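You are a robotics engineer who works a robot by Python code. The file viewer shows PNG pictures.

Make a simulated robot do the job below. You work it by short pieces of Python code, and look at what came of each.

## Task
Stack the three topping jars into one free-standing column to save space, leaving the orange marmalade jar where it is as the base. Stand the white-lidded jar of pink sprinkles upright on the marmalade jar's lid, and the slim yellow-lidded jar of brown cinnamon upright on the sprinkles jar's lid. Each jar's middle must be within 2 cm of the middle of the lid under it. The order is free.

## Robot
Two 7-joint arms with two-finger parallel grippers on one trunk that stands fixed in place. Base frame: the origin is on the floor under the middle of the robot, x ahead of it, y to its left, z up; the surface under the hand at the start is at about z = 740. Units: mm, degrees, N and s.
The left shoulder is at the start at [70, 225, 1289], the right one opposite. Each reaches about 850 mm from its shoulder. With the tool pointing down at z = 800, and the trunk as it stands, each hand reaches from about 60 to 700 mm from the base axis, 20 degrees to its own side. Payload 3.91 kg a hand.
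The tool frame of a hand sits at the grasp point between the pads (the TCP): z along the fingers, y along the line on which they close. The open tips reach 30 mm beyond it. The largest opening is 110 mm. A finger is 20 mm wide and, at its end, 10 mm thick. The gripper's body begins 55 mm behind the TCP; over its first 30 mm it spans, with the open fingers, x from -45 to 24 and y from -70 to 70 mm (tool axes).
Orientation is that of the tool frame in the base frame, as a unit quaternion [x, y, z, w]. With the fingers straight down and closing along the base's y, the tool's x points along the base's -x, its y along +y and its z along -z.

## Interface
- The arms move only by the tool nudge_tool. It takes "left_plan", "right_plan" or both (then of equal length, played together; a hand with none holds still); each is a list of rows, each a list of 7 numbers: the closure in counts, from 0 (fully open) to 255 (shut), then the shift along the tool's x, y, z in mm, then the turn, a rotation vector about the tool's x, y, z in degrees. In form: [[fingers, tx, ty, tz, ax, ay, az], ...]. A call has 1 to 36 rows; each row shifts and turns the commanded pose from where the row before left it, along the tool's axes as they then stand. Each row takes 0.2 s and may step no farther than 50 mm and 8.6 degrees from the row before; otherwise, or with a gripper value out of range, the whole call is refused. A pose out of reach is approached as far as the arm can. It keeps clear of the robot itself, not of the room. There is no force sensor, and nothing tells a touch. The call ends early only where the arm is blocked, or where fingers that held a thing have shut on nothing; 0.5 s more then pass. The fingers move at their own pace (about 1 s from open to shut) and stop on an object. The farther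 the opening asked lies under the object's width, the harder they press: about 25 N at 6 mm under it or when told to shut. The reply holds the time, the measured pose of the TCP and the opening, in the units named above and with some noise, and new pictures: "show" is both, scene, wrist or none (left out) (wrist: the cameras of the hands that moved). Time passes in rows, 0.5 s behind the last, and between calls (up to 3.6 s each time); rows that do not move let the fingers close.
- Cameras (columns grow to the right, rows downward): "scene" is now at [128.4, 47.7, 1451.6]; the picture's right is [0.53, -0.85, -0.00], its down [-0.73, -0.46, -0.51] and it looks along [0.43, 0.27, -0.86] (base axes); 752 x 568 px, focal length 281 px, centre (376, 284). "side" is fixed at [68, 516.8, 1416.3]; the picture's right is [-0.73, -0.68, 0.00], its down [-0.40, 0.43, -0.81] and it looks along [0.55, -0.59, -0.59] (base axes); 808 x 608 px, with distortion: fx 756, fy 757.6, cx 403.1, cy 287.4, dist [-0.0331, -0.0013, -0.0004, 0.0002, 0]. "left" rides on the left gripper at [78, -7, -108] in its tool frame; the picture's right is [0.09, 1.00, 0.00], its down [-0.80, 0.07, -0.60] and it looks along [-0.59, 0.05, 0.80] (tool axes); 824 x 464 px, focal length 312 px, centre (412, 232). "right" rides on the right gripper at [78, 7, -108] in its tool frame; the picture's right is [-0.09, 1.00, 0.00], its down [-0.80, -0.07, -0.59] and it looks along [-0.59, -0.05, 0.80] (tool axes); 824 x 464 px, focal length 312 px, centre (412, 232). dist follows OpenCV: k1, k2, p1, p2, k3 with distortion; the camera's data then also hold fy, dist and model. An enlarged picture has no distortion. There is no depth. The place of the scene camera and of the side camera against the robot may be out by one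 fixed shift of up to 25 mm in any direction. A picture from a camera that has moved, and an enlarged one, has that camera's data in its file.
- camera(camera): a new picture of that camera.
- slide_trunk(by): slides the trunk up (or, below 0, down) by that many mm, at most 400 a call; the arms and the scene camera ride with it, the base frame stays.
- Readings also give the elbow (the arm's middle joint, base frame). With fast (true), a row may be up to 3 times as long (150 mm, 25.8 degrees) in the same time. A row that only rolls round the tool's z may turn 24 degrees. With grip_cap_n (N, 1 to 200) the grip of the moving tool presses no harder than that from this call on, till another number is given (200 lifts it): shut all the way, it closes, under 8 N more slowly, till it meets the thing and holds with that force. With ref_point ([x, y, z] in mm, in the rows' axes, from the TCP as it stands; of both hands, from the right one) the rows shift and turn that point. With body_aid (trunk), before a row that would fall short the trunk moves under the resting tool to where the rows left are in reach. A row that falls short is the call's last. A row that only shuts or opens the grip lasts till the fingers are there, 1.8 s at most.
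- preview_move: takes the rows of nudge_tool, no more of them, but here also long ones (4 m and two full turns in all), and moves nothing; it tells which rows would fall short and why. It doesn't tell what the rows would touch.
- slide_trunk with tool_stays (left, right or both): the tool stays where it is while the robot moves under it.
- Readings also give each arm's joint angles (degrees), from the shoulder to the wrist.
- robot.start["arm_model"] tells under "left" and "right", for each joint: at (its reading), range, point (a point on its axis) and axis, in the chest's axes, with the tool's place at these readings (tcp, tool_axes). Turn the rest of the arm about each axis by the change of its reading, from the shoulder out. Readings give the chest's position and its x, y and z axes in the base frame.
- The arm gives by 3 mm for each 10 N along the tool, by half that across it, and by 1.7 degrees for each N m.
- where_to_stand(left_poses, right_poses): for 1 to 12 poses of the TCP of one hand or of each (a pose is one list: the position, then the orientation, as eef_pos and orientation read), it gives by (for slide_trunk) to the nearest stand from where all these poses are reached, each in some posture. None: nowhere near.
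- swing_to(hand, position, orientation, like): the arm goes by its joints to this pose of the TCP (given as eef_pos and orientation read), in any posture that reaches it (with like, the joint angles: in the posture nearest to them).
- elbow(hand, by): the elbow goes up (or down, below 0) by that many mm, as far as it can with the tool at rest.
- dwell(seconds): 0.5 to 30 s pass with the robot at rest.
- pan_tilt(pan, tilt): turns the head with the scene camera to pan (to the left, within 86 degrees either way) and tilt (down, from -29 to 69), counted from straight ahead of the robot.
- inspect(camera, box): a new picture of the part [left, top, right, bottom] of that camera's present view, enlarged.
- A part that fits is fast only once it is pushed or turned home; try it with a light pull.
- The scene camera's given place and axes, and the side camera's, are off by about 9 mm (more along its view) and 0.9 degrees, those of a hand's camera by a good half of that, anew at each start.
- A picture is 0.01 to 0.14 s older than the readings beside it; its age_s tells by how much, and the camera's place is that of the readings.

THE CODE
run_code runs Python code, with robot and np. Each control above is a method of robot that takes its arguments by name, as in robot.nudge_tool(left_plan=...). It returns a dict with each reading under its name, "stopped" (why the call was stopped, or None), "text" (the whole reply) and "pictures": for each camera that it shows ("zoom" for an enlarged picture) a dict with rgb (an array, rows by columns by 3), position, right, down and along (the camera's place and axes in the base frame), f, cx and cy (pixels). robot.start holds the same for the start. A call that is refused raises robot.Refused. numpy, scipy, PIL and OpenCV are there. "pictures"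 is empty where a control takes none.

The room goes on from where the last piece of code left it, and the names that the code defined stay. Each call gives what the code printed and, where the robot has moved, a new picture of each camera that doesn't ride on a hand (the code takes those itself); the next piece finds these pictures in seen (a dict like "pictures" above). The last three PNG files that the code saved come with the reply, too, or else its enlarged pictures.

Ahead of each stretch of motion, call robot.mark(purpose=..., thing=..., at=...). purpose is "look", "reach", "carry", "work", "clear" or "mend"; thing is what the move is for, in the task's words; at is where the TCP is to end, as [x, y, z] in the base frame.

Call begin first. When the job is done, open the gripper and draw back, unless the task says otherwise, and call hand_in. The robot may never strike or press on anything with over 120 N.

Request:
begin()

```text
The code runs in /workdir/runs/start0.
time: 0.0
left_eef_pos: [406.3, 313.3, 1170.1]
left_orientation: [0.0, 1.0, -0.001, -0.002]
left_gripper_width: 109.8
left_joint angles: [-14.0, 132.3, 23.1, 119.3, -70.3, 36.7, 140.0]
left_elbow: [136.5, 443.4, 1487.9]
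right_eef_pos: [508.0, -64.6, 1118.5]
right_orientation: [0.0, 1.0, 0.0, 0.0]
right_gripper_width: 109.6
right_joint angles: [113.5, 18.9, -105.1, 87.6, -83.7, 22.3, 157.1]
right_elbow: [337.1, -304.2, 1396.8]
trunk travel left (down, up): [-784.0, 156.0]
chest position: [4.3, 1.8, 1289.5]
chest axes: [[1.0, 0.0004, -0.0035], [-0.0004, 1.0, -0.001], [0.0035, 0.001, 1.0]]
head pan, tilt: [32.2, 59.3]
at 0 s; pictures: scene, side
```

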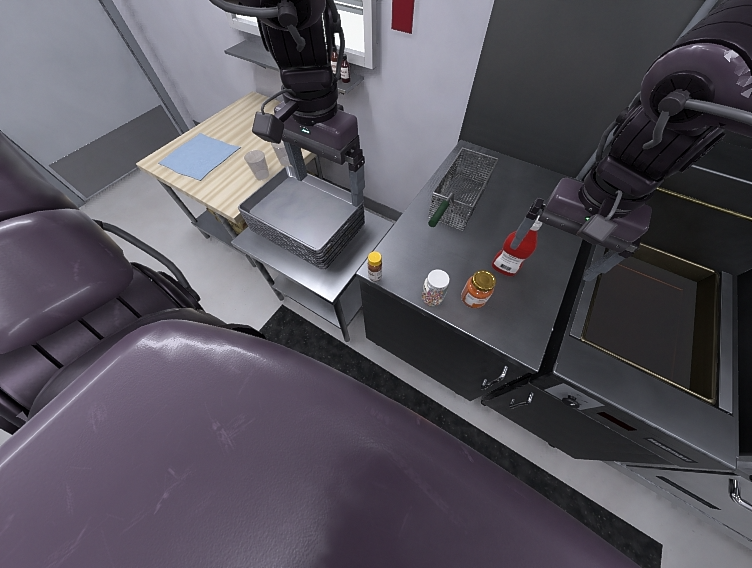

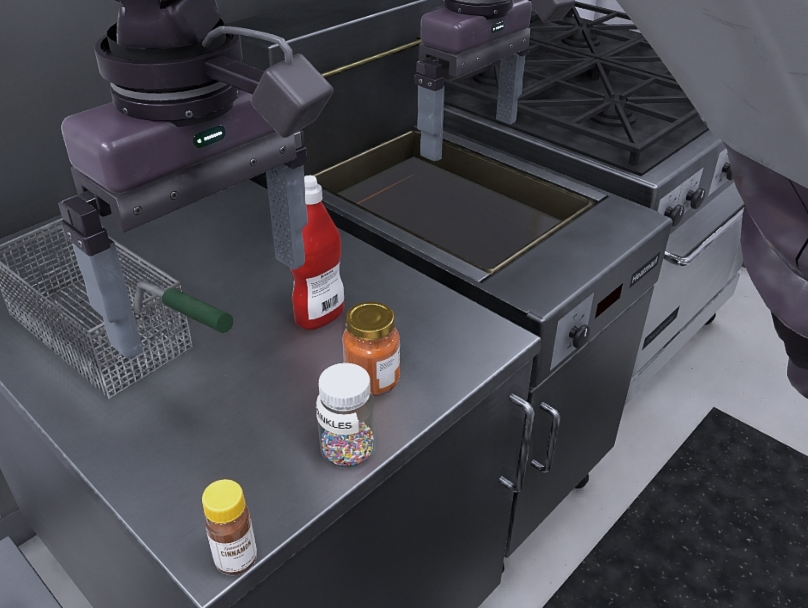

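```python
from PIL import Image
import json
print({k:v for k,v in robot.start.items() if k not in ('pictures','text')})
for k,p in robot.start['pictures'].items():
    print(k,{a:b for a,b in p.items() if a!='rgb'})
z1=robot.inspect(camera='scene',box=[350,215,530,335])
z2=robot.inspect(camera='side',box=[170,280,450,600])
for z,n in ((z1,'z1'),(z2,'z2')):
    p=z['pictures']['zoom']; print({a:b for a,b in p.items() if a!='rgb'},p['rgb'].shape)
    Image.fromarray(p['rgb']).save(n+'.png')
```

```text
{'stopped': None, 'time': 0.0, 'left_eef_pos': [406.3, 313.3, 1170.1], 'left_orientation': [0.0, 1.0, -0.001, -0.002], 'left_gripper_width': 109.8, 'left_joint angles': [-14.0, 132.3, 23.1, 119.3, -70.3, 36.7, 140.0], 'left_elbow': [136.5, 443.4, 1487.9], 'right_eef_pos': [508.0, -64.6, 1118.5], 'right_orientation': [0.0, 1.0, 0.0, 0.0], 'right_gripper_width': 109.6, 'right_joint angles': [113.5, 18.9, -105.1, 87.6, -83.7, 22.3, 157.1], 'right_elbow': [337.1, -304.2, 1396.8], 'trunk travel left (down, up)': [-784.0, 156.0], 'chest position': [4.3, 1.8, 1289.5], 'chest axes': [[1.0, 0.0004, -0.0035], [-0.0004, 1.0, -0.001], [0.0035, 0.001, 1.0]], 'head pan, tilt': [32.2, 59.3], 'arm_model': {'left': {'at': [-13.96, 132.33, 23.12, 119.32, -70.34, 36.7, 140.05], 'range': [[-66.0, 170.0], [-23.0, 147.0], [-147.0, 147.0], [2.0, 144.0], [-84.0, 84.0], [-115.0, 115.0], [-172.0, 172.0]], 'point': [[65.5, 153.7, -0.2], [65.5, 223.7, -0.2], [79.9, 290.2, 58.8], [132.8, 440.0, 197.5], [361.8, 281.5, 133.8], [396.5, 310.4, 73.9], [396.9, 310.4, 18.9]], 'axis': [[0.0, -1.0, -0.001], [0.9713, 0.0002, -0.2379], [-0.1602, -0.7386, -0.6548], [0.2197, 0.6201, -0.7532], [-0.6109, -0.5145, -0.6018], [-0.6424, 0.7664, -0.0031], [-0.0059, -0.0009, 1.0]], 'slides': [False, False, False, False, False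, False, False], 'tcp': [397.7, 310.5, -116.1], 'tool_axes': [[-1.0, -0.0003, -0.0059], [-0.0003, 1.0, 0.0009], [0.0059, 0.0009, -1.0]]}, 'right': {'at': [113.5, 18.88, -105.13, 87.62, -83.72, 22.27, 157.07], 'range': [[-66.0, 170.0], [-23.0, 147.0], [-147.0, 147.0], [2.0, 144.0], [-84.0, 84.0], [-115.0, 115.0], [-172.0, 172.0]], 'point': [[65.5, -156.3, -0.5], [65.5, -226.3, -0.6], [143.5, -255.4, 33.6], [333.3, -305.2, 111.2], [471.8, -56.1, 91.3], [498.5, -67.1, 22.1], [498.9, -67.0, -32.9]], 'axis': [[0.0, -1.0, -0.001], [0.402, 0.0009, -0.9157], [0.8664, -0.3239, 0.38], [-0.3107, 0.246, 0.9181], [0.8494, -0.3616, 0.3844], [0.39, 0.9208, 0.0044], [0.0071, 0.0018, -1.0]], 'slides': [False, False, False, False, False, False, False], 'tcp': [499.8, -66.7, -167.9], 'tool_axes': [[-1.0, 0.0004, -0.0071], [0.0004, 1.0, 0.0018], [0.0071, 0.0018, -1.0]]}}}
scene {'position': array([ 128.4,   47.7, 1451.6]), 'right': array([ 0.5337, -0.8457, -0.001 ]), 'down': array([-0.729 , -0.4594, -0.5075]), 'along': array([ 0.4287,  0.2716, -0.8617]), 'f': 280.8, 'cx': 376.0, 'cy': 284.0, 'age_s': 0.03}
right {'position': array([ 429.7,  -58. , 1227.2]), 'right': array([ 8.700e-02,  9.962e-01, -4.000e-04]), 'down': array([ 0.8008, -0.0698,  0.5949]), 'along': array([ 0.5926, -0.0521, -0.8038]), 'f': 311.5, 'cx': 412.0, 'cy': 232.0, 'age_s': 0.038}
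left {'position': array([ 329. ,  306.7, 1278.4]), 'right': array([-8.640e-02,  9.963e-01, -6.000e-04]), 'down': array([0.8018, 0.07  , 0.5934]), 'along': array([ 0.5912,  0.0509, -0.8049]), 'f': 311.5, 'cx': 412.0, 'cy': 232.0, 'age_s': 0.029}
side {'position': array([  68. ,  516.8, 1416.3]), 'right': array([-0.7327, -0.6806,  0.    ]), 'down': array([-0.4022,  0.433 , -0.8067]), 'along': array([ 0.549, -0.591, -0.591]), 'f': 756.0, 'cx': 403.1, 'cy': 287.4, 'fy': 757.6, 'dist': array([-0.0331, -0.0013, -0.0004,  0.0002,  0.    ]), 'model': 'radial', 'age_s': 0.045}
{'position': array([ 128.4,   47.7, 1451.6]), 'right': array([ 0.5337, -0.8457, -0.001 ]), 'down': array([-0.729 , -0.4594, -0.5075]), 'along': array([ 0.4287,  0.2716, -0.8617]), 'f': 1173.1, 'cx': 108.6, 'cy': 321.6, 'age_s': 0.03} (568, 752, 3)
{'position': array([  68. ,  516.8, 1416.3]), 'right': array([-0.7327, -0.6806,  0.    ]), 'down': array([-0.4022,  0.433 , -0.8067]), 'along': array([ 0.549, -0.591, -0.591]), 'f': 1428.3, 'cx': 581.8, 'cy': 13.8, 'age_s': 0.045} (609, 808, 3)
at 0 s; pictures: z1.png, z2.png
```

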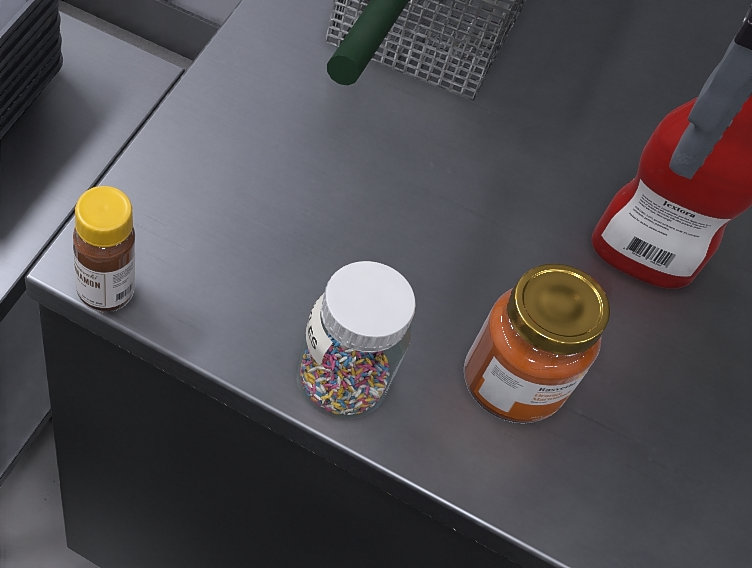

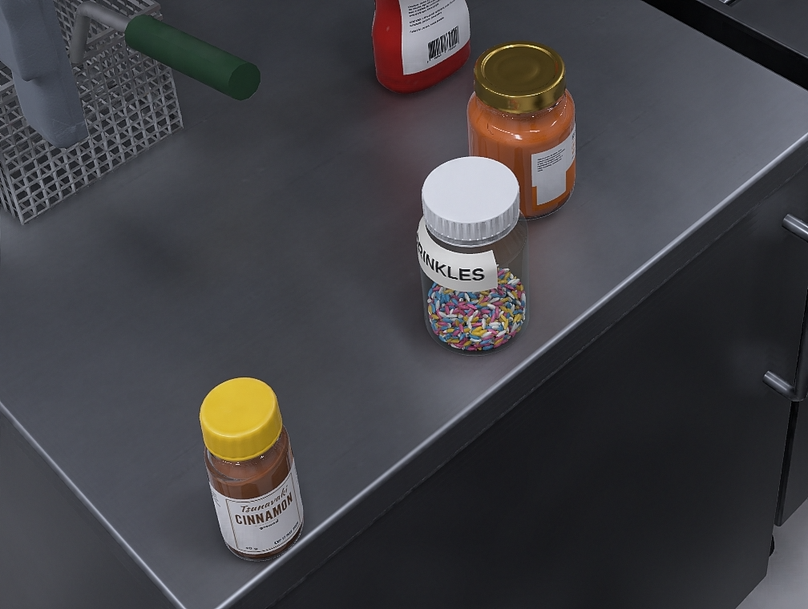

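```python
import cv2
from scipy.spatial.transform import Rotation as R
def ray(p,u,v):
    if 'dist' in p and p.get('dist') is not None:
        K=np.array([[p['f'],0,p['cx']],[0,p.get('fy',p['f']),p['cy']],[0,0,1]])
        x,y=cv2.undistortPoints(np.array([[[u,v]]],float),K,np.array(p['dist']))[0,0]
    else:
        x=(u-p['cx'])/p['f'];y=(v-p['cy'])/p['f']
    d=x*p['right']+y*p['down']+p['along']
    return np.array(p['position']),d/np.linalg.norm(d)
def tri(*rs):
    A=np.zeros((3,3));b=np.zeros(3)
    for o,d in rs:
        M=np.eye(3)-np.outer(d,d);A+=M;b+=M@o
    X=np.linalg.solve(A,b)
    return X,[np.linalg.norm(np.cross(X-o,d)) for o,d in rs]
def onz(p,u,v,z):
    o,d=ray(p,u,v);return o+d*(z-o[2])/d[2]
def proj(p,X):
    X=np.asarray(X,float)-p['position']
    z=X@p['along']
    return np.stack([p['cx']+p['f']*(X@p['right'])/z,p['cy']+p['f']*(X@p['down'])/z],-1)
np.set_printoptions(precision=1,suppress=True)
A=z1['pictures']['zoom'];B=z2['pictures']['zoom']
for n,a,b in (('cin',(103,209),(239,405)),('spr',(370,299),(470,189)),('mar',(560,304),(519,69))):
    print(n,tri(ray(A,*a),ray(B,*b)))
L=robot.camera(camera='left')['pictures']['left'];Rr=robot.camera(camera='right')['pictures']['right']
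Image.fromarray(L['rgb']).save('l.png');Image.fromarray(Rr['rgb']).save('r.png')
```

```text
cin (array([510.5, 293.3, 828.8]), [np.float64(1.796792837087552), np.float64(1.7967928370876307)])
spr (array([530.8, 113.6, 842.1]), [np.float64(0.5845073771021851), np.float64(0.584507377102193)])
mar (array([589.6,  14.3, 841.7]), [np.float64(0.6373980120604891), np.float64(0.6373980120603837)])
at 0 s; pictures: l.png, r.png
```

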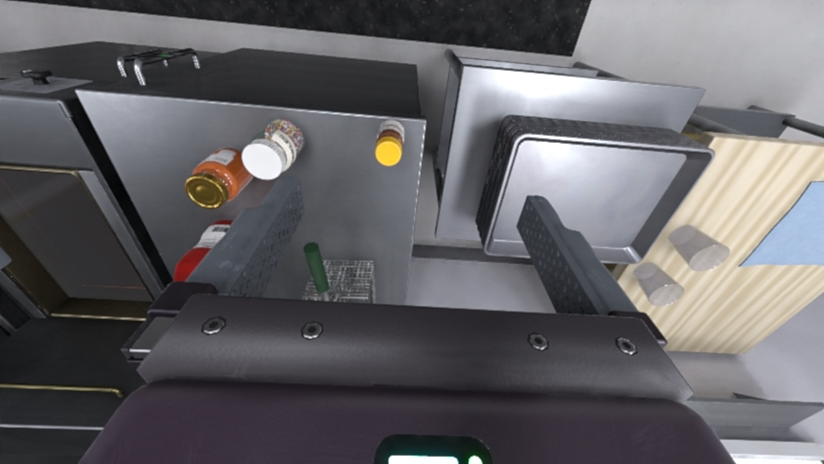

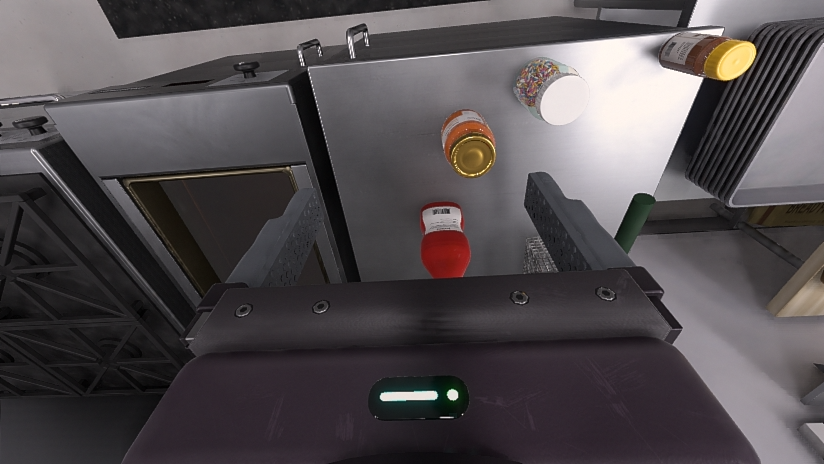

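```python
C=robot.inspect(camera='left',box=[170,90,420,230])['pictures']['zoom']
D=robot.inspect(camera='right',box=[420,10,770,200])['pictures']['zoom']
Image.fromarray(C['rgb']).save('l.png');Image.fromarray(D['rgb']).save('r.png')
for n,a,b,c,d in (('cin',(103,209),(239,405),(388.5,152),(736,60)),('spr',(370,299),(470,189),(263,160),(564,100)),('mar',(560,304),(519,69),(205,191),(472.5,156))):
    print(n,tri(ray(A,*a),ray(B,*b),ray(L,*c),ray(Rr,*d)), tri(ray(L,*c),ray(Rr,*d)))
```

```text
cin (array([510. , 291.9, 833.9]), [np.float64(3.9903726565448294), np.float64(2.9974278423930723), np.float64(4.904150630161807), np.float64(4.714444715826426)]) (array([509.4, 287.8, 843. ]), [np.float64(2.0486821485383873), np.float64(2.0486821485383224)])
spr (array([533.6, 110.1, 843.2]), [np.float64(4.949295686569981), np.float64(3.605538493798691), np.float64(6.85257335035663), np.float64(3.516138179949622)]) (array([533.4, 106.4, 851.4]), [np.float64(1.511420445449297), np.float64(1.5114204454491684)])
mar (array([594.5,   8.5, 841.1]), [np.float64(6.9614584351395346), np.float64(3.967950045319479), np.float64(7.522825790693506), np.float64(4.055004470933935)]) (array([593.9,   4.9, 849.2]), [np.float64(0.6973270859268633), np.float64(0.6973270859268456)])
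at 0 s; pictures: l.png, r.png
```

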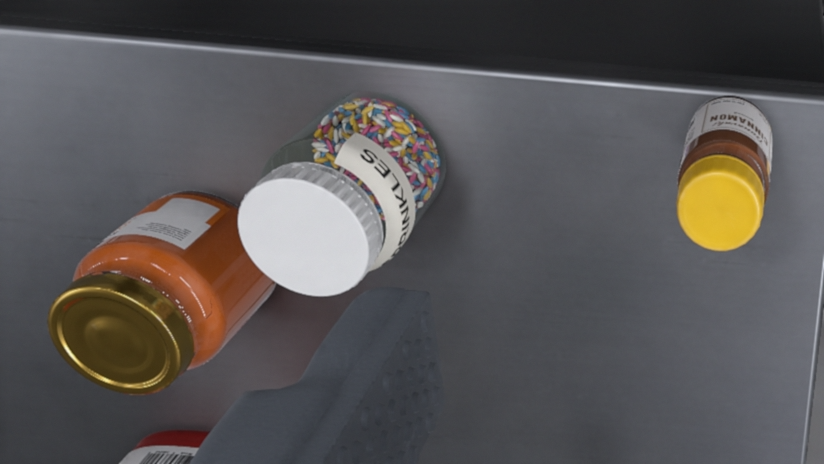

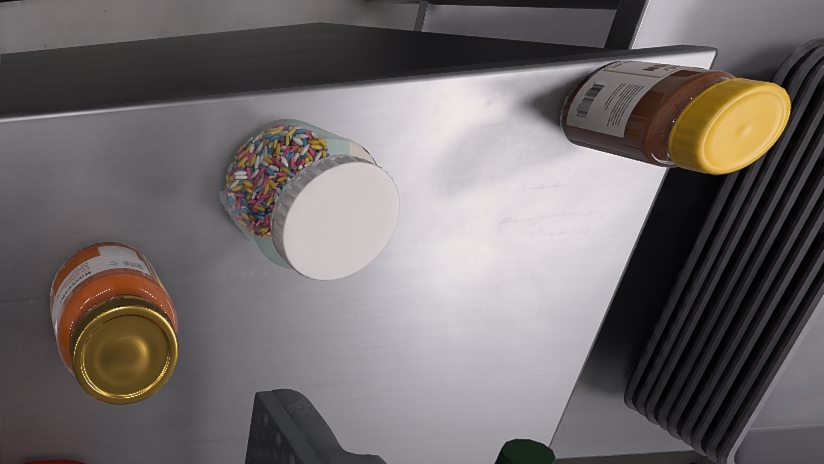

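```python
st=robot.start
def pose(r,h): return np.array(r[h+'_eef_pos']),R.from_quat(r[h+'_orientation'])
P,Q=pose(st,'left')
E=robot.inspect(camera='left',box=[220,140,620,320])['pictures']['zoom']
im=E['rgb'].copy()
for sy in(-1,1):
    for x in(-10,10):
        for y in (55,65):
            u=proj(E,P+Q.apply([x,sy*y,30]));print(x,sy*y,u)
            cv2.circle(im,tuple(int(round(a)) for a in u),2,(255,0,0),-1)
Image.fromarray(im).resize((1648,928),Image.LANCZOS).save('l.png')
P,Q=pose(st,'right')
F=robot.inspect(camera='right',box=[220,140,620,320])['pictures']['zoom']
im=F['rgb'].copy()
for sy in(-1,1):
    for x in(-10,10):
        for y in (55,65):
            u=proj(F,P+Q.apply([x,sy*y,30]));print(x,sy*y,u)
            cv2.circle(im,tuple(int(round(a)) for a in u),2,(255,0,0),-1)
Image.fromarray(im).resize((1648,928),Image.LANCZOS).save('r.png')
S=st['pictures']['scene'];Sd=st['pictures']['side']
print('ketchup top',tri(ray(S,539,203),ray(Sd,309,180)))
print('handle end',tri(ray(A,343,69),ray(B,243,80)))
```

```text
-10 -55 [172.5 174. ]
-10 -65 [131.7 171. ]
10 -55 [162.1  99.9]
10 -65 [118.   96.4]
-10 55 [603.6 205.4]
-10 65 [641.3 208.1]
10 55 [626.8 136.5]
10 65 [667.3 139.7]
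-10 -55 [189.5 207.3]
-10 -65 [151.9 210. ]
10 -55 [166.5 138.8]
10 -65 [126.2 142. ]
-10 55 [618.1 175.7]
-10 65 [658.6 172.7]
10 55 [628.3 102.1]
10 65 [672.   98.7]
ketchup top (array([723.2,  -8.6, 985.4]), [np.float64(13.93536412333799), np.float64(13.93536412333795)])
handle end (array([624.2, 191.9, 916.5]), [np.float64(2.6369388081453775), np.float64(2.6369388081454437)])
at 0 s; pictures: l.png, r.png
```

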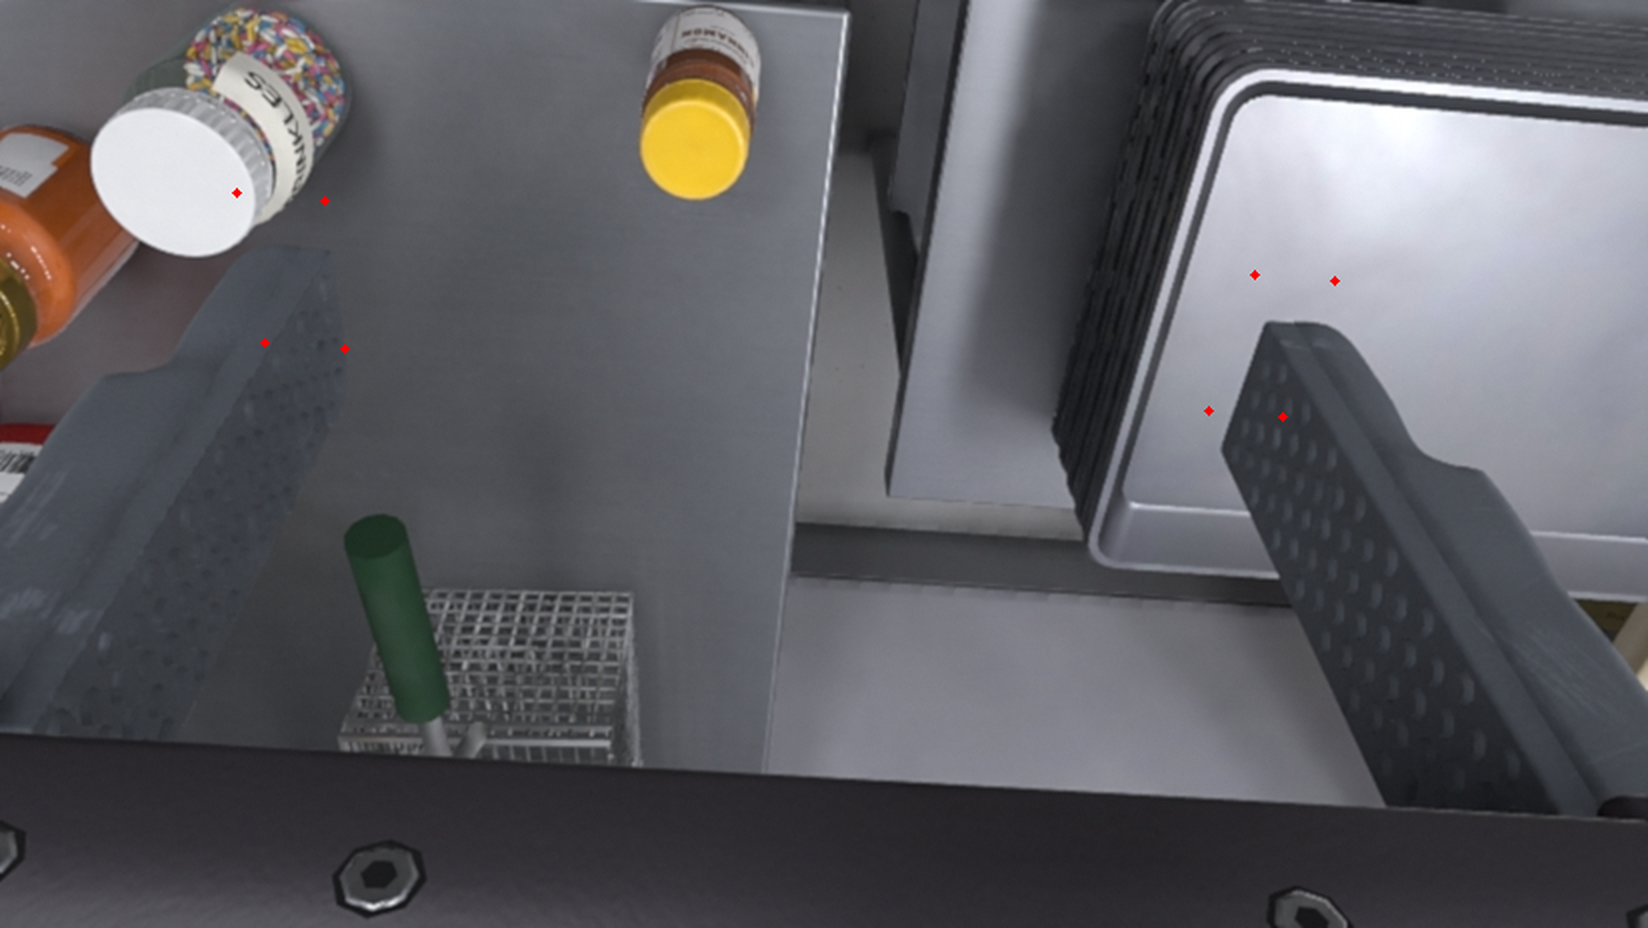

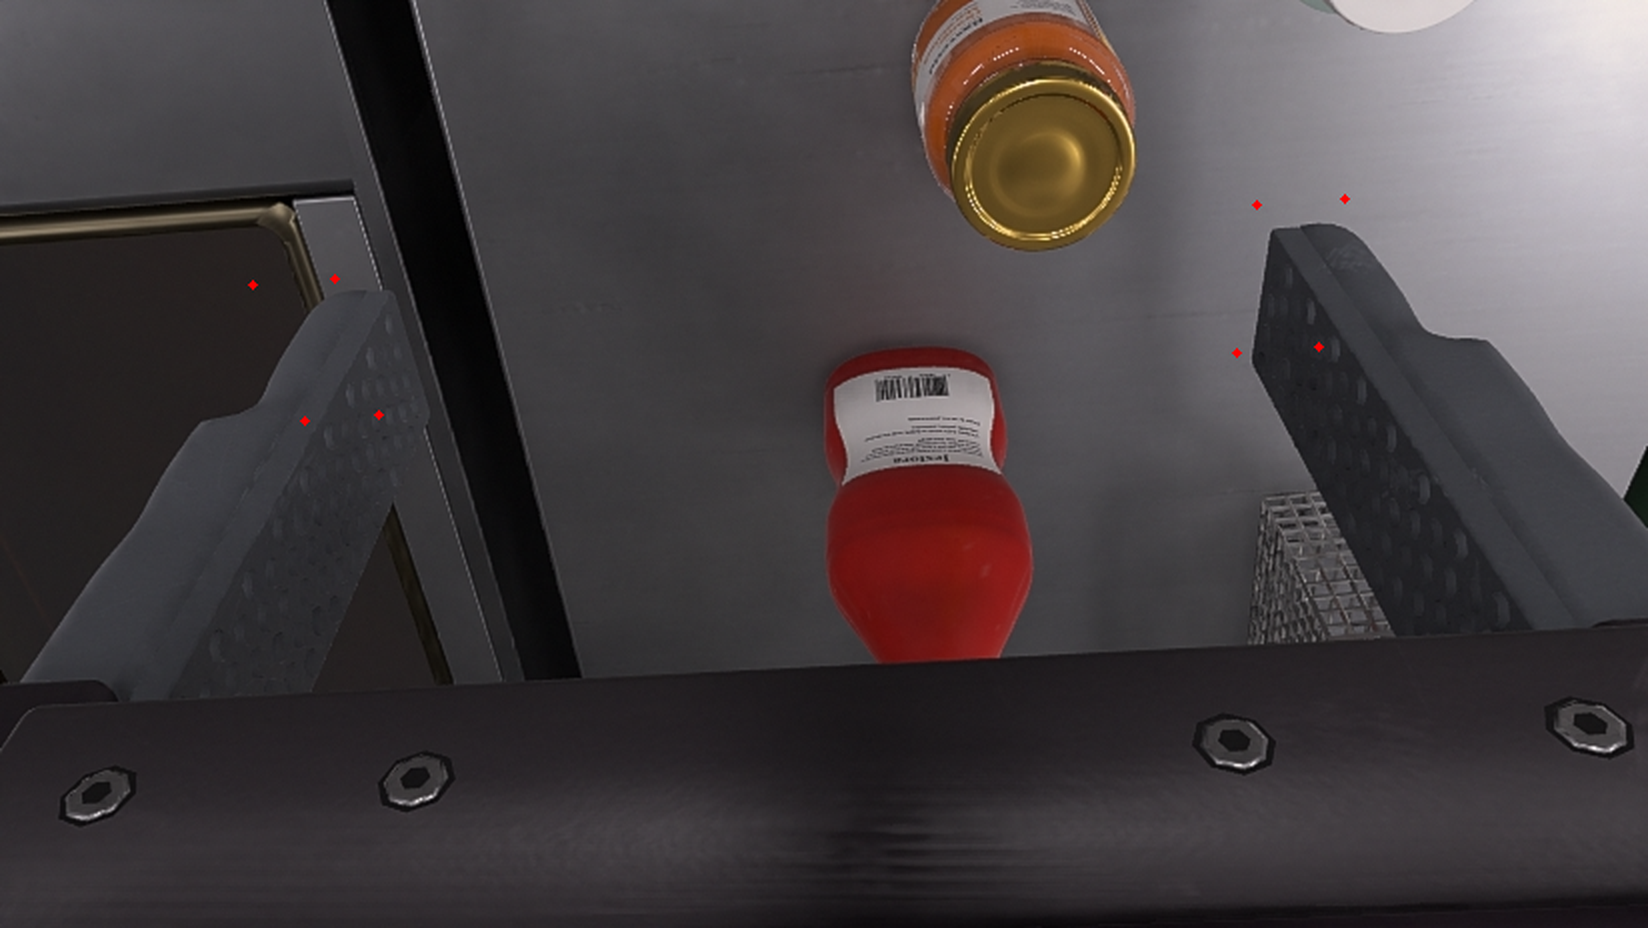

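```python
G1=robot.inspect(camera='side',box=[80,180,340,376])['pictures']['zoom']
G2=robot.inspect(camera='side',box=[395,60,545,173])['pictures']['zoom']
G3=robot.inspect(camera='scene',box=[265,135,390,229])['pictures']['zoom']
G4=robot.inspect(camera='scene',box=[495,195,620,289])['pictures']['zoom']
def drawtips(p,h,r):
    P,Q=pose(r,h);im=p['rgb'].copy()
    for sy in(-1,1):
        for x in(-10,10):
            u=proj(p,P+Q.apply([x,sy*55,30]));print(h,x,sy,u)
            cv2.circle(im,tuple(int(round(a)) for a in u),2,(255,0,0) if x>0 else (0,255,0),-1)
    return im
Image.fromarray(drawtips(G1,'left',st)).save('g1.png')
Image.fromarray(drawtips(G2,'right',st)).save('g2.png')
Image.fromarray(np.hstack([drawtips(G3,'left',st),drawtips(G4,'right',st)])).save('g3.png')
```

```text
left -10 -1 [638.9 199.1]
left 10 -1 [699.6 233.6]
left -10 1 [191.3 431.2]
left 10 1 [249.7 476.8]
right -10 -1 [557.1 268. ]
right 10 -1 [637.8 295.5]
right -10 1 [197.7 442.4]
right 10 1 [280.2 474.9]
left -10 -1 [576.9 338.9]
left 10 -1 [534.2 383.7]
left -10 1 [254.5 196.2]
left 10 1 [208.6 235.5]
right -10 -1 [644.1 447.7]
right 10 -1 [629.2 503.7]
right -10 1 [218.2 269.6]
right 10 1 [196.2 318.6]
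at 0 s; pictures: g1.png, g2.png, g3.png
```

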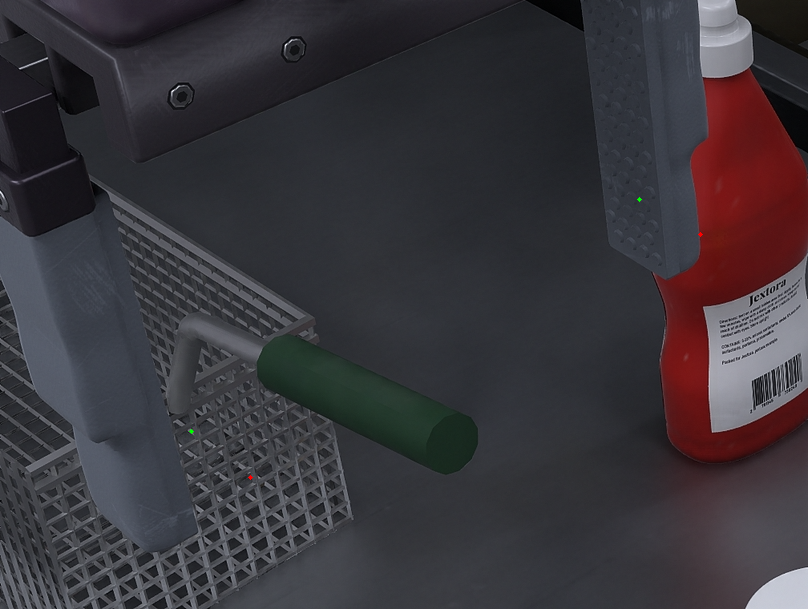

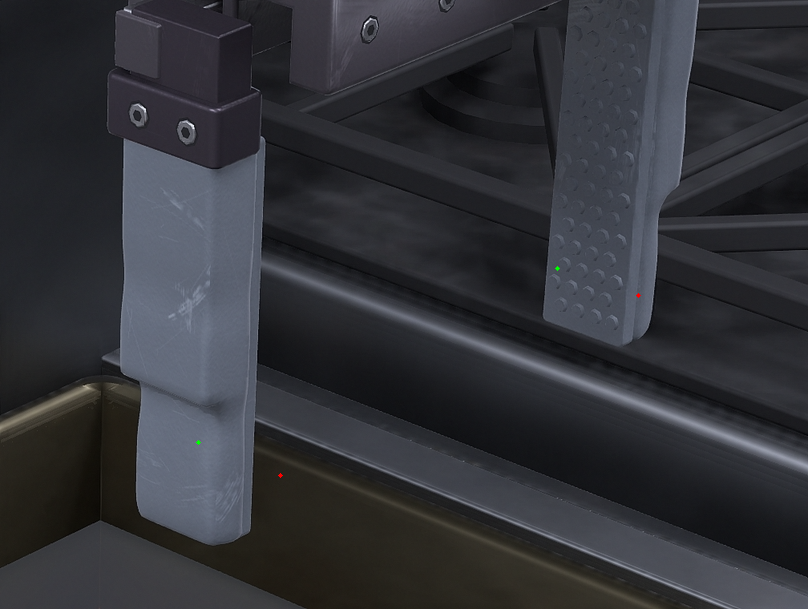

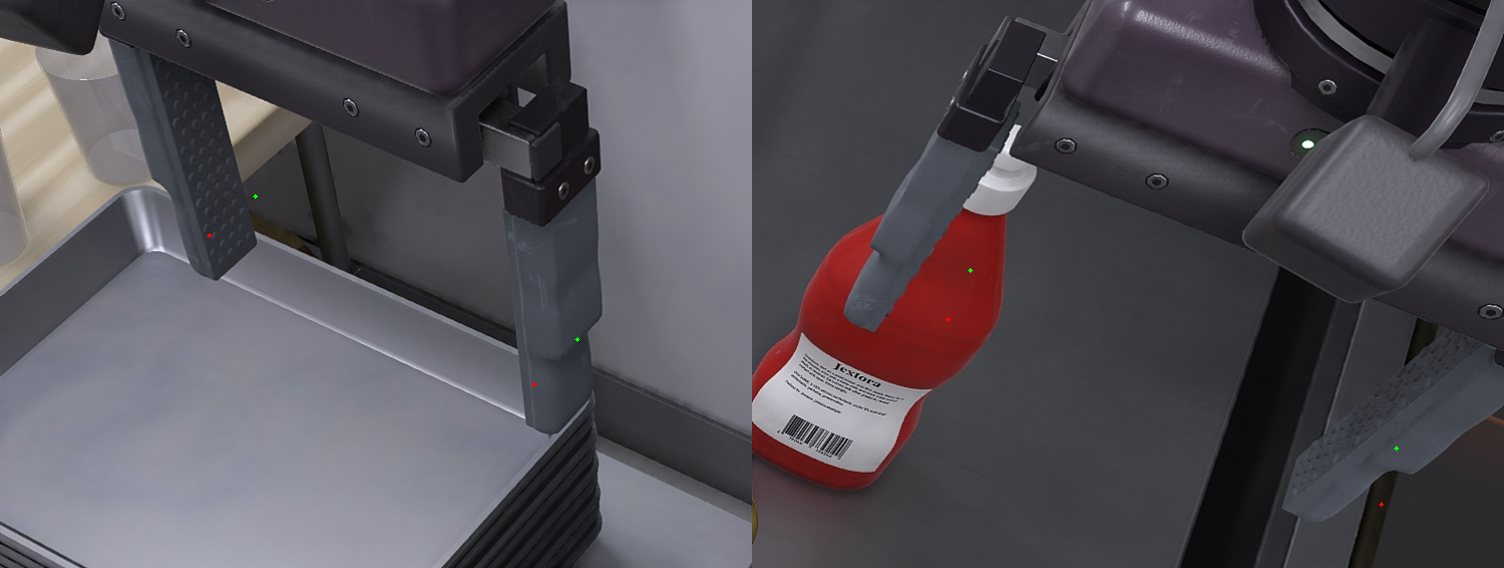

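```python
from scipy.optimize import least_squares
PL,QL=pose(st,'left');PR,QR=pose(st,'right')
def tip(h,x,s,r=st):
    P,Q=pose(r,h);return P+Q.apply([x*0.95,s*r[h+'_gripper_width']/2,30])
def corr(p,e,Q=None):
    q=dict(p);t=np.array(e[:3]);w=np.radians(e[3:])
    if Q is not None: t=Q.apply(t);w=Q.apply(w)
    Rw=R.from_rotvec(w);q['position']=p['position']+t
    for k in('right','down','along'):q[k]=Rw.apply(p[k])
    return q
cams=['scene','side','left','right']
obs=[] # cam,pic,Q,point,uv,sigma
def add(c,p,Q,pt,uv,s=2): obs.append((c,p,Q,pt,np.array(uv,float),s))
for x,s,uv in((-10,-1,(610,243)),(10,-1,(668,279)),(10,1,(197,531))): add('side',G1,None,tip('left',x,s),uv,5)
for x,s,uv in((-10,-1,(543,318)),(10,-1,(623,346)),(10,1,(250,531))): add('side',G2,None,tip('right',x,s),uv,5)
for x,s,uv in((10,1,(216,279)),(-10,1,(256,243)),(10,-1,(527,424))): add('scene',G3,None,tip('left',x,s),uv,4)
for x,s,uv in((10,1,(125,331)),(10,-1,(531,510)),(-10,-1,(546,456))): add('scene',G4,None,tip('right',x,s),uv,4)
for x,s,uv in((10,-1,(329,250)),(-10,-1,(346,385)),(10,1,(1267,322)),(-10,1,(1222,450))): add('left',E,QL,tip('left',x,s),np.array(uv)/2,3)
for x,s,uv in((10,-1,(391,291)),(-10,-1,(429,417)),(10,1,(1272,229)),(-10,1,(1253,362))): add('right',F,QR,tip('right',x,s),np.array(uv)/2,3)
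for c,p,Q,d in(('scene',A,None,dict(cin=(103,209),spr=(370,299),mar=(560,304),h=(343,69))),
               ('side',B,None,dict(cin=(239,405),spr=(470,189),mar=(519,69),h=(243,80))),
               ('left',C,QL,dict(cin=(720,209),spr=(303,237),mar=(110,339))),
               ('right',D,QR,dict(cin=(745,127),spr=(341,221),mar=(126,356),h=(528,452))),
               ('left',E,QL,dict(h=(188,268))),('side',G1,None,dict(h=(452,443)))):
    for k,uv in d.items(): add(c,p,Q,k,uv,2)
pts0=dict(cin=[510,290,838],spr=[533,108,848],mar=[594,6,847],h=[624,192,916])
def solve():
    names=list(pts0)
    def res(v):
        e=v[:24].reshape(4,6);X=dict(zip(names,v[24:].reshape(-1,3)));r=[]
        for c,p,Q,pt,uv,s in obs:
            r+=list((proj(corr(p,e[cams.index(c)],Q),X[pt] if isinstance(pt,str) else pt)-uv)/s)
        for i in range(4):
            r+=list(e[i,:3]/(15 if i<2 else 4))+list(e[i,3:]/(0.7 if i<2 else 0.4))
        return np.array(r)
    o=least_squares(res,np.r_[np.zeros(24),np.ravel([pts0[n] for n in names])])
    sd=np.sqrt(np.diag(np.linalg.inv(o.jac.T@o.jac)))
    e=dict(zip(cams,o.x[:24].reshape(4,6)));X=dict(zip(names,o.x[24:].reshape(-1,3)))
    print('cost',o.cost,'max',np.abs(o.fun).max());print(e);print(X);print(sd[24:].reshape(-1,3))
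    return e,X
err,X=solve()
Ac=corr(A,err['scene']);Bc=corr(B,err['side']);Cc=corr(C,err['left'],QL);Dc=corr(D,err['right'],QR)
def circ(im,p,c,r,z,col,k=1):
    t=np.linspace(0,2*np.pi,48,endpoint=False)
    for u in proj(p,np.c_[c[0]+r*np.cos(t),c[1]+r*np.sin(t),z+0*t]): cv2.circle(im,(int(round(u[0]*k)),int(round(u[1]*k))),1,col,-1)
dims=dict(cin=(20,23),spr=(29,34),mar=(30,37))
def over(p,zt=740):
    im=cv2.resize(p['rgb'],None,fx=2,fy=2,interpolation=cv2.INTER_CUBIC)
    for n,(a,b) in dims.items():
        circ(im,p,X[n],a,X[n][2],(255,0,0),2);circ(im,p,X[n],b,zt,(0,255,0),2);circ(im,p,X[n],b,X[n][2]-30,(0,255,255),2)
    return im
Image.fromarray(over(Ac)).save('a.png');Image.fromarray(over(Bc)).save('b.png');Image.fromarray(over(Dc)).save('d.png')
```

```text
cost 12.795566476691775 max 1.726378820612994
{'scene': array([ -5.9, -10.4,  25.9,   0.1,   0.3,  -0.2]), 'side': array([  2.5, -13.3,   4.4,  -0.2,   0.2,   0.4]), 'left': array([ 3.6, -1.1,  5.4,  0.1, -0.3,  0. ]), 'right': array([ 4.3, -3.9, -4.9,  0.2,  0.2, -0.2])}
{'cin': array([504.9, 285.4, 845.2]), 'spr': array([530.3, 104.6, 852. ]), 'mar': array([592.6,   2.3, 848.5]), 'h': array([624.1, 183.1, 925.8])}
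[[1.8 1.2 3. ]
 [1.6 1.  2.5]
 [2.1 1.2 2.9]
 [1.9 1.  2.2]]
at 0 s; pictures: a.png, b.png, d.png
```

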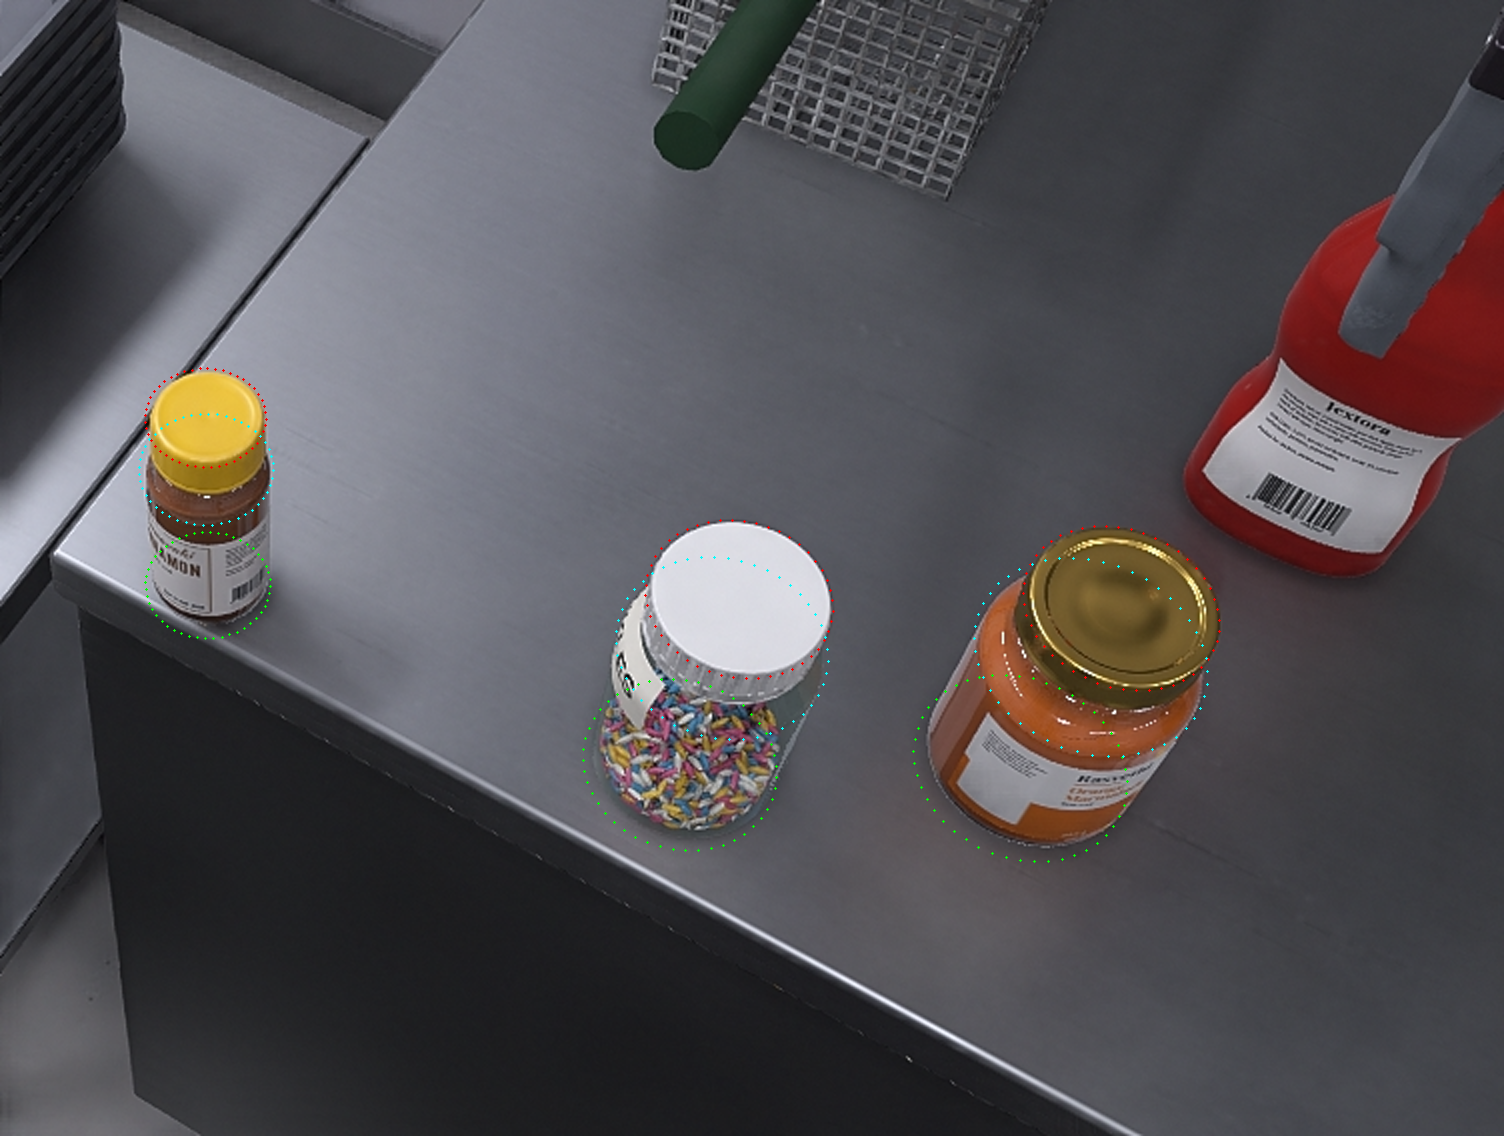

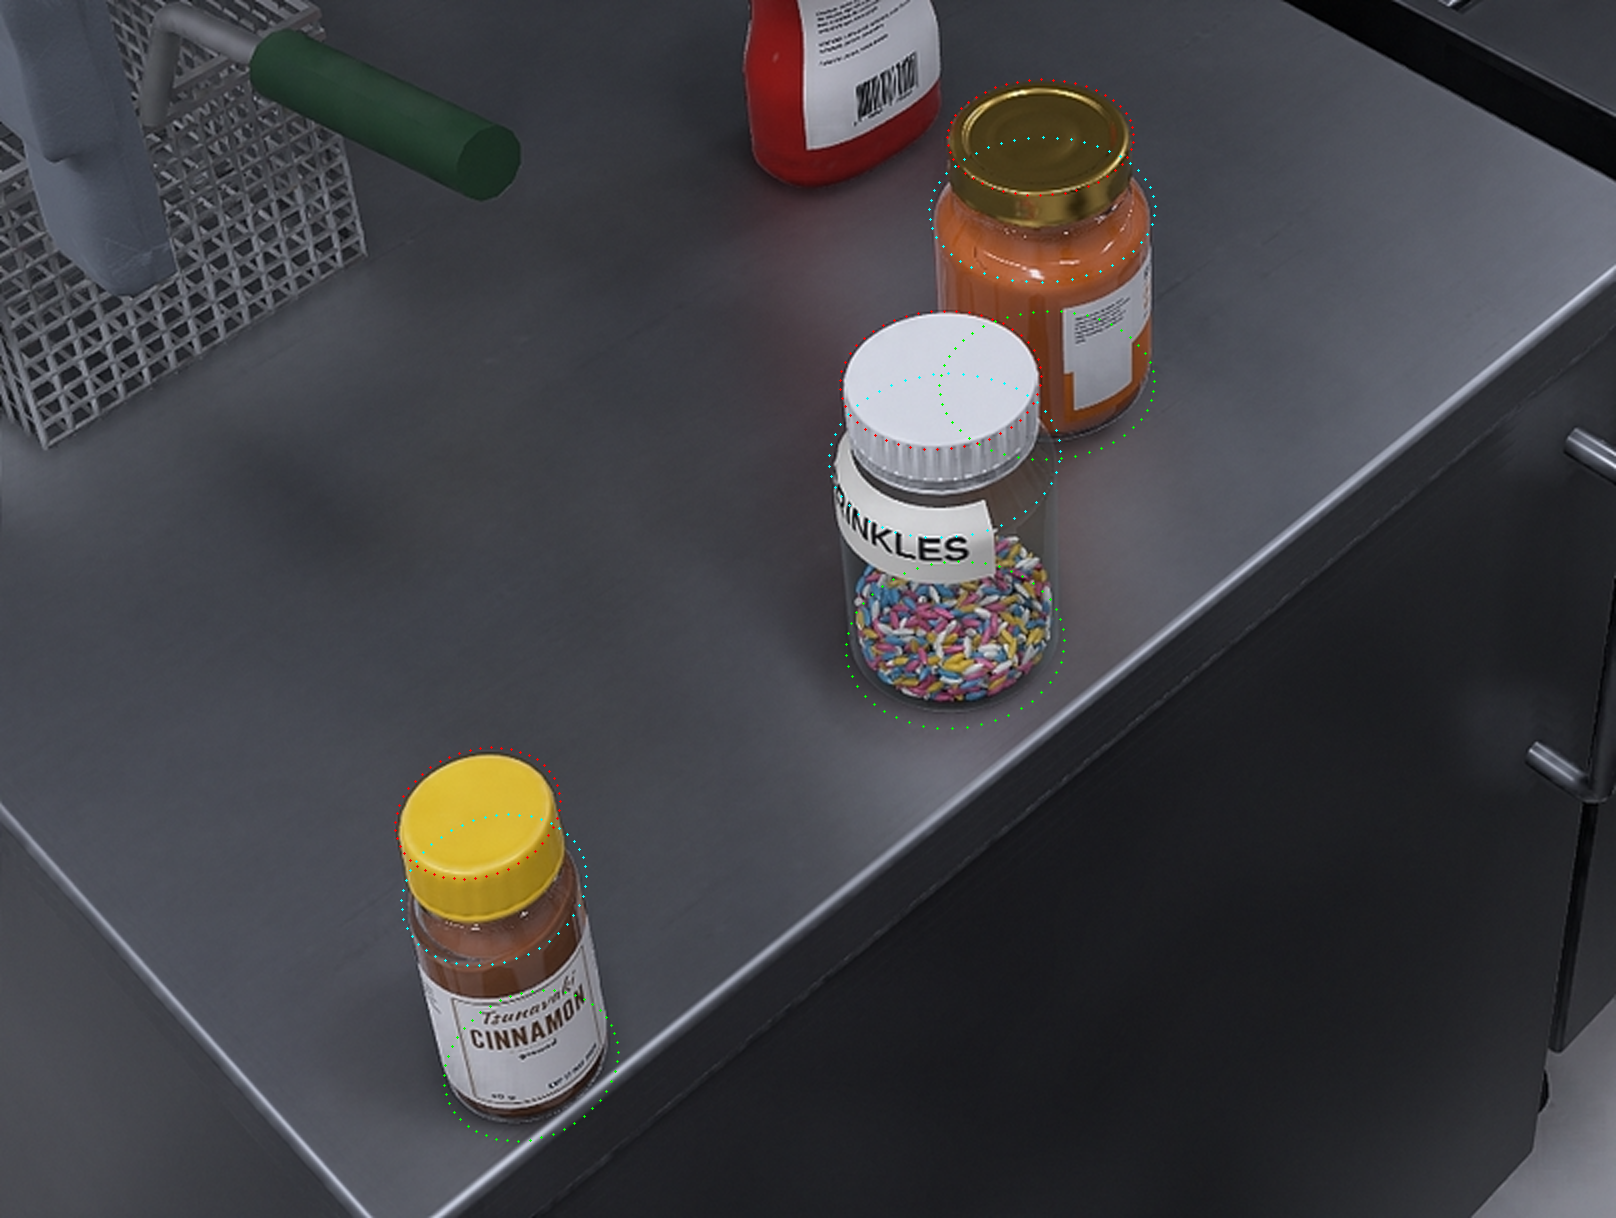

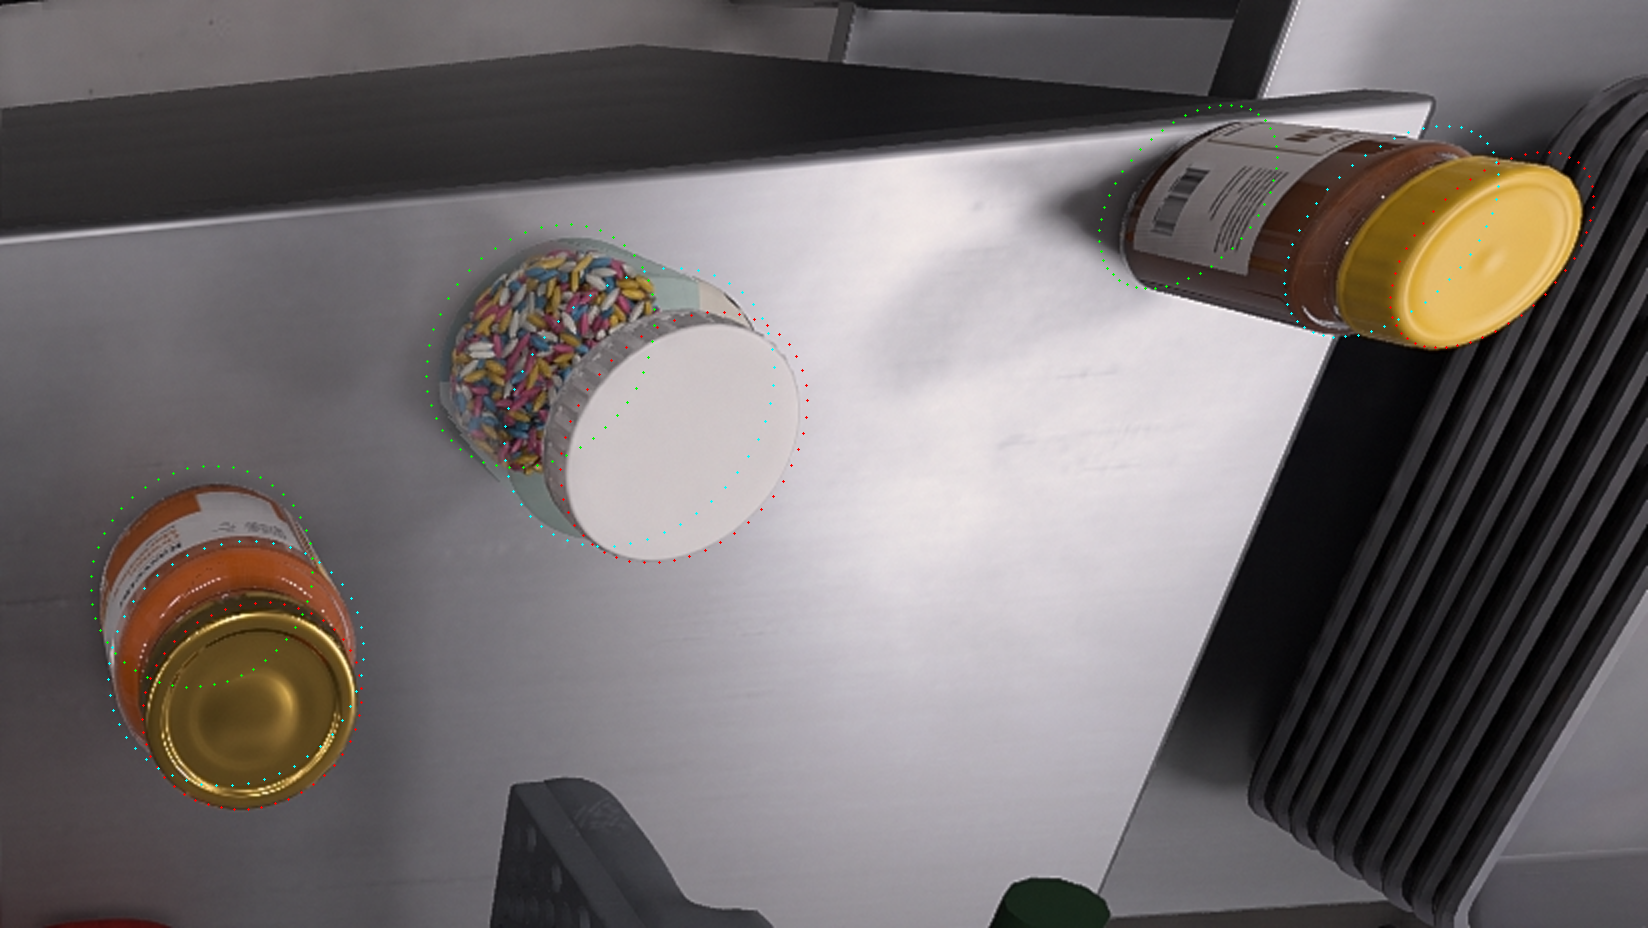

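```python
print('basket',tri(ray(Ac,473.5,98),ray(Bc,183,127.5)),tri(ray(Ac,327,43),ray(Bc,23,223)))
Ec=corr(E,err['left'],QL);Fc=corr(F,err['right'],QR);Sdc=corr(Sd,err['side'])
print('corner',tri(ray(Ac,28,277),ray(Dc,714,50),ray(Ec,423,7),ray(Sdc,201,610)))
print('bottle front',onz(Fc,455,174,748),'cap',tri(ray(corr(G4,err['scene']),248,195),ray(corr(G1,err['side']),718,45)))
def plan(P0,Q0,way,Q1=None,g=0,vmax=40,rnd=40,n=None,g1=None,turn=(0,1)):
    """smooth rows through rounded waypoints"""
    W=[np.array(P0,float)]+[np.array(w,float) for w in way];pts=[W[0]]
    for i in range(1,len(W)-1):
        a,b,c=W[i-1:i+2];la,lc=np.linalg.norm(a-b),np.linalg.norm(c-b)
        p=b+(a-b)/la*min(rnd,la/2);q=b+(c-b)/lc*min(rnd,lc/2)
        for t in np.linspace(0,1,12):pts.append((1-t)**2*p+2*t*(1-t)*b+t*t*q)
    pts.append(W[-1]);pts=np.array(pts)
    s=np.r_[0,np.cumsum(np.linalg.norm(np.diff(pts,axis=0),axis=1))]
    if Q1 is None:Q1=Q0
    rv=(Q0.inv()*Q1).as_rotvec()
    if n is None:n=int(max(2,np.ceil(s[-1]*1.5/vmax),np.ceil(np.degrees(np.linalg.norm(rv))*1.5/8/(turn[1]-turn[0]))))
    rows=[];Pp,Qp=W[0],Q0
    for i in range(1,n+1):
        t=i/n;u=3*t*t-2*t**3
        Pn=np.array([np.interp(u*s[-1],s,pts[:,k]) for k in range(3)])
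        Qn=Q0*R.from_rotvec(rv*np.clip((u-turn[0])/(turn[1]-turn[0]),0,1))
        gg=g if g1 is None else g+(g1-g)*min(1,t*2)
        rows.append([int(round(gg))]+[float(a) for a in Qp.inv().apply(Pn-Pp)]+[float(a) for a in np.degrees((Qp.inv()*Qn).as_rotvec())])
        Pp,Qp=Pn,Qn
    return rows
def down(yaw): return R.from_euler('z',yaw,degrees=True)*R.from_quat([0,1,0,0])
for yaw in (0,15,30):
    q=list(down(yaw).as_quat());q0=[0,1,0,0]
    print(yaw,robot.where_to_stand(right_poses=[[530,105,817]+q,[593,2,920]+q,[593,2,1020]+q],left_poses=[[505,285,812]+q0,[593,2,1020]+q0,[593,2,1110]+q0])['text'])
    rows=plan(PR,QR,[[530,105,950],[530,105,817]],down(yaw))
    print(robot.preview_move(right_plan=rows)['text'])
```

```text
basket (array([816.5, 127.5, 744.4]), [np.float64(1.391336007958021), np.float64(1.391336007957795)]) (array([810.6, 256.4, 743. ]), [np.float64(0.09196918315314921), np.float64(0.09196918315311722)])
corner (array([485.9, 341.6, 739.8]), [np.float64(1.1462661738434676), np.float64(1.1286136286285595), np.float64(1.0648653326687738), np.float64(1.3408585611552613)])
bottle front [716.8 -36.2 748. ] cap (array([748.3, -47.4, 935.2]), [np.float64(2.6679393638599165), np.float64(2.6679393638599276)])
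0 by: None
right hand would fall short: row 10, 11, 12, 13, 14 (row 10: the arm would meet the robot's body; short by 14.0 mm and 0.0 degrees; the last pose is in reach with the trunk moved by -100.0 mm; with body_aid the robot looks for a place from which the rows are in reach)
15 by: None
right hand would fall short: row 10, 11, 12, 13, 14 (row 10: the arm would meet the robot's body; short by 16.0 mm and 1.0 degrees; the last pose is in reach with the trunk moved by -100.0 mm; with body_aid the robot looks for a place from which the rows are in reach)
30 by: None
right hand would fall short: row 10, 11, 12, 13, 14 (row 10: the arm would meet the robot's body; short by 18.0 mm and 2.0 degrees; the last pose is in reach with the trunk moved by -100.0 mm; with body_aid the robot looks for a place from which the rows are in reach)
at 0 s; pictures: scene, side
```

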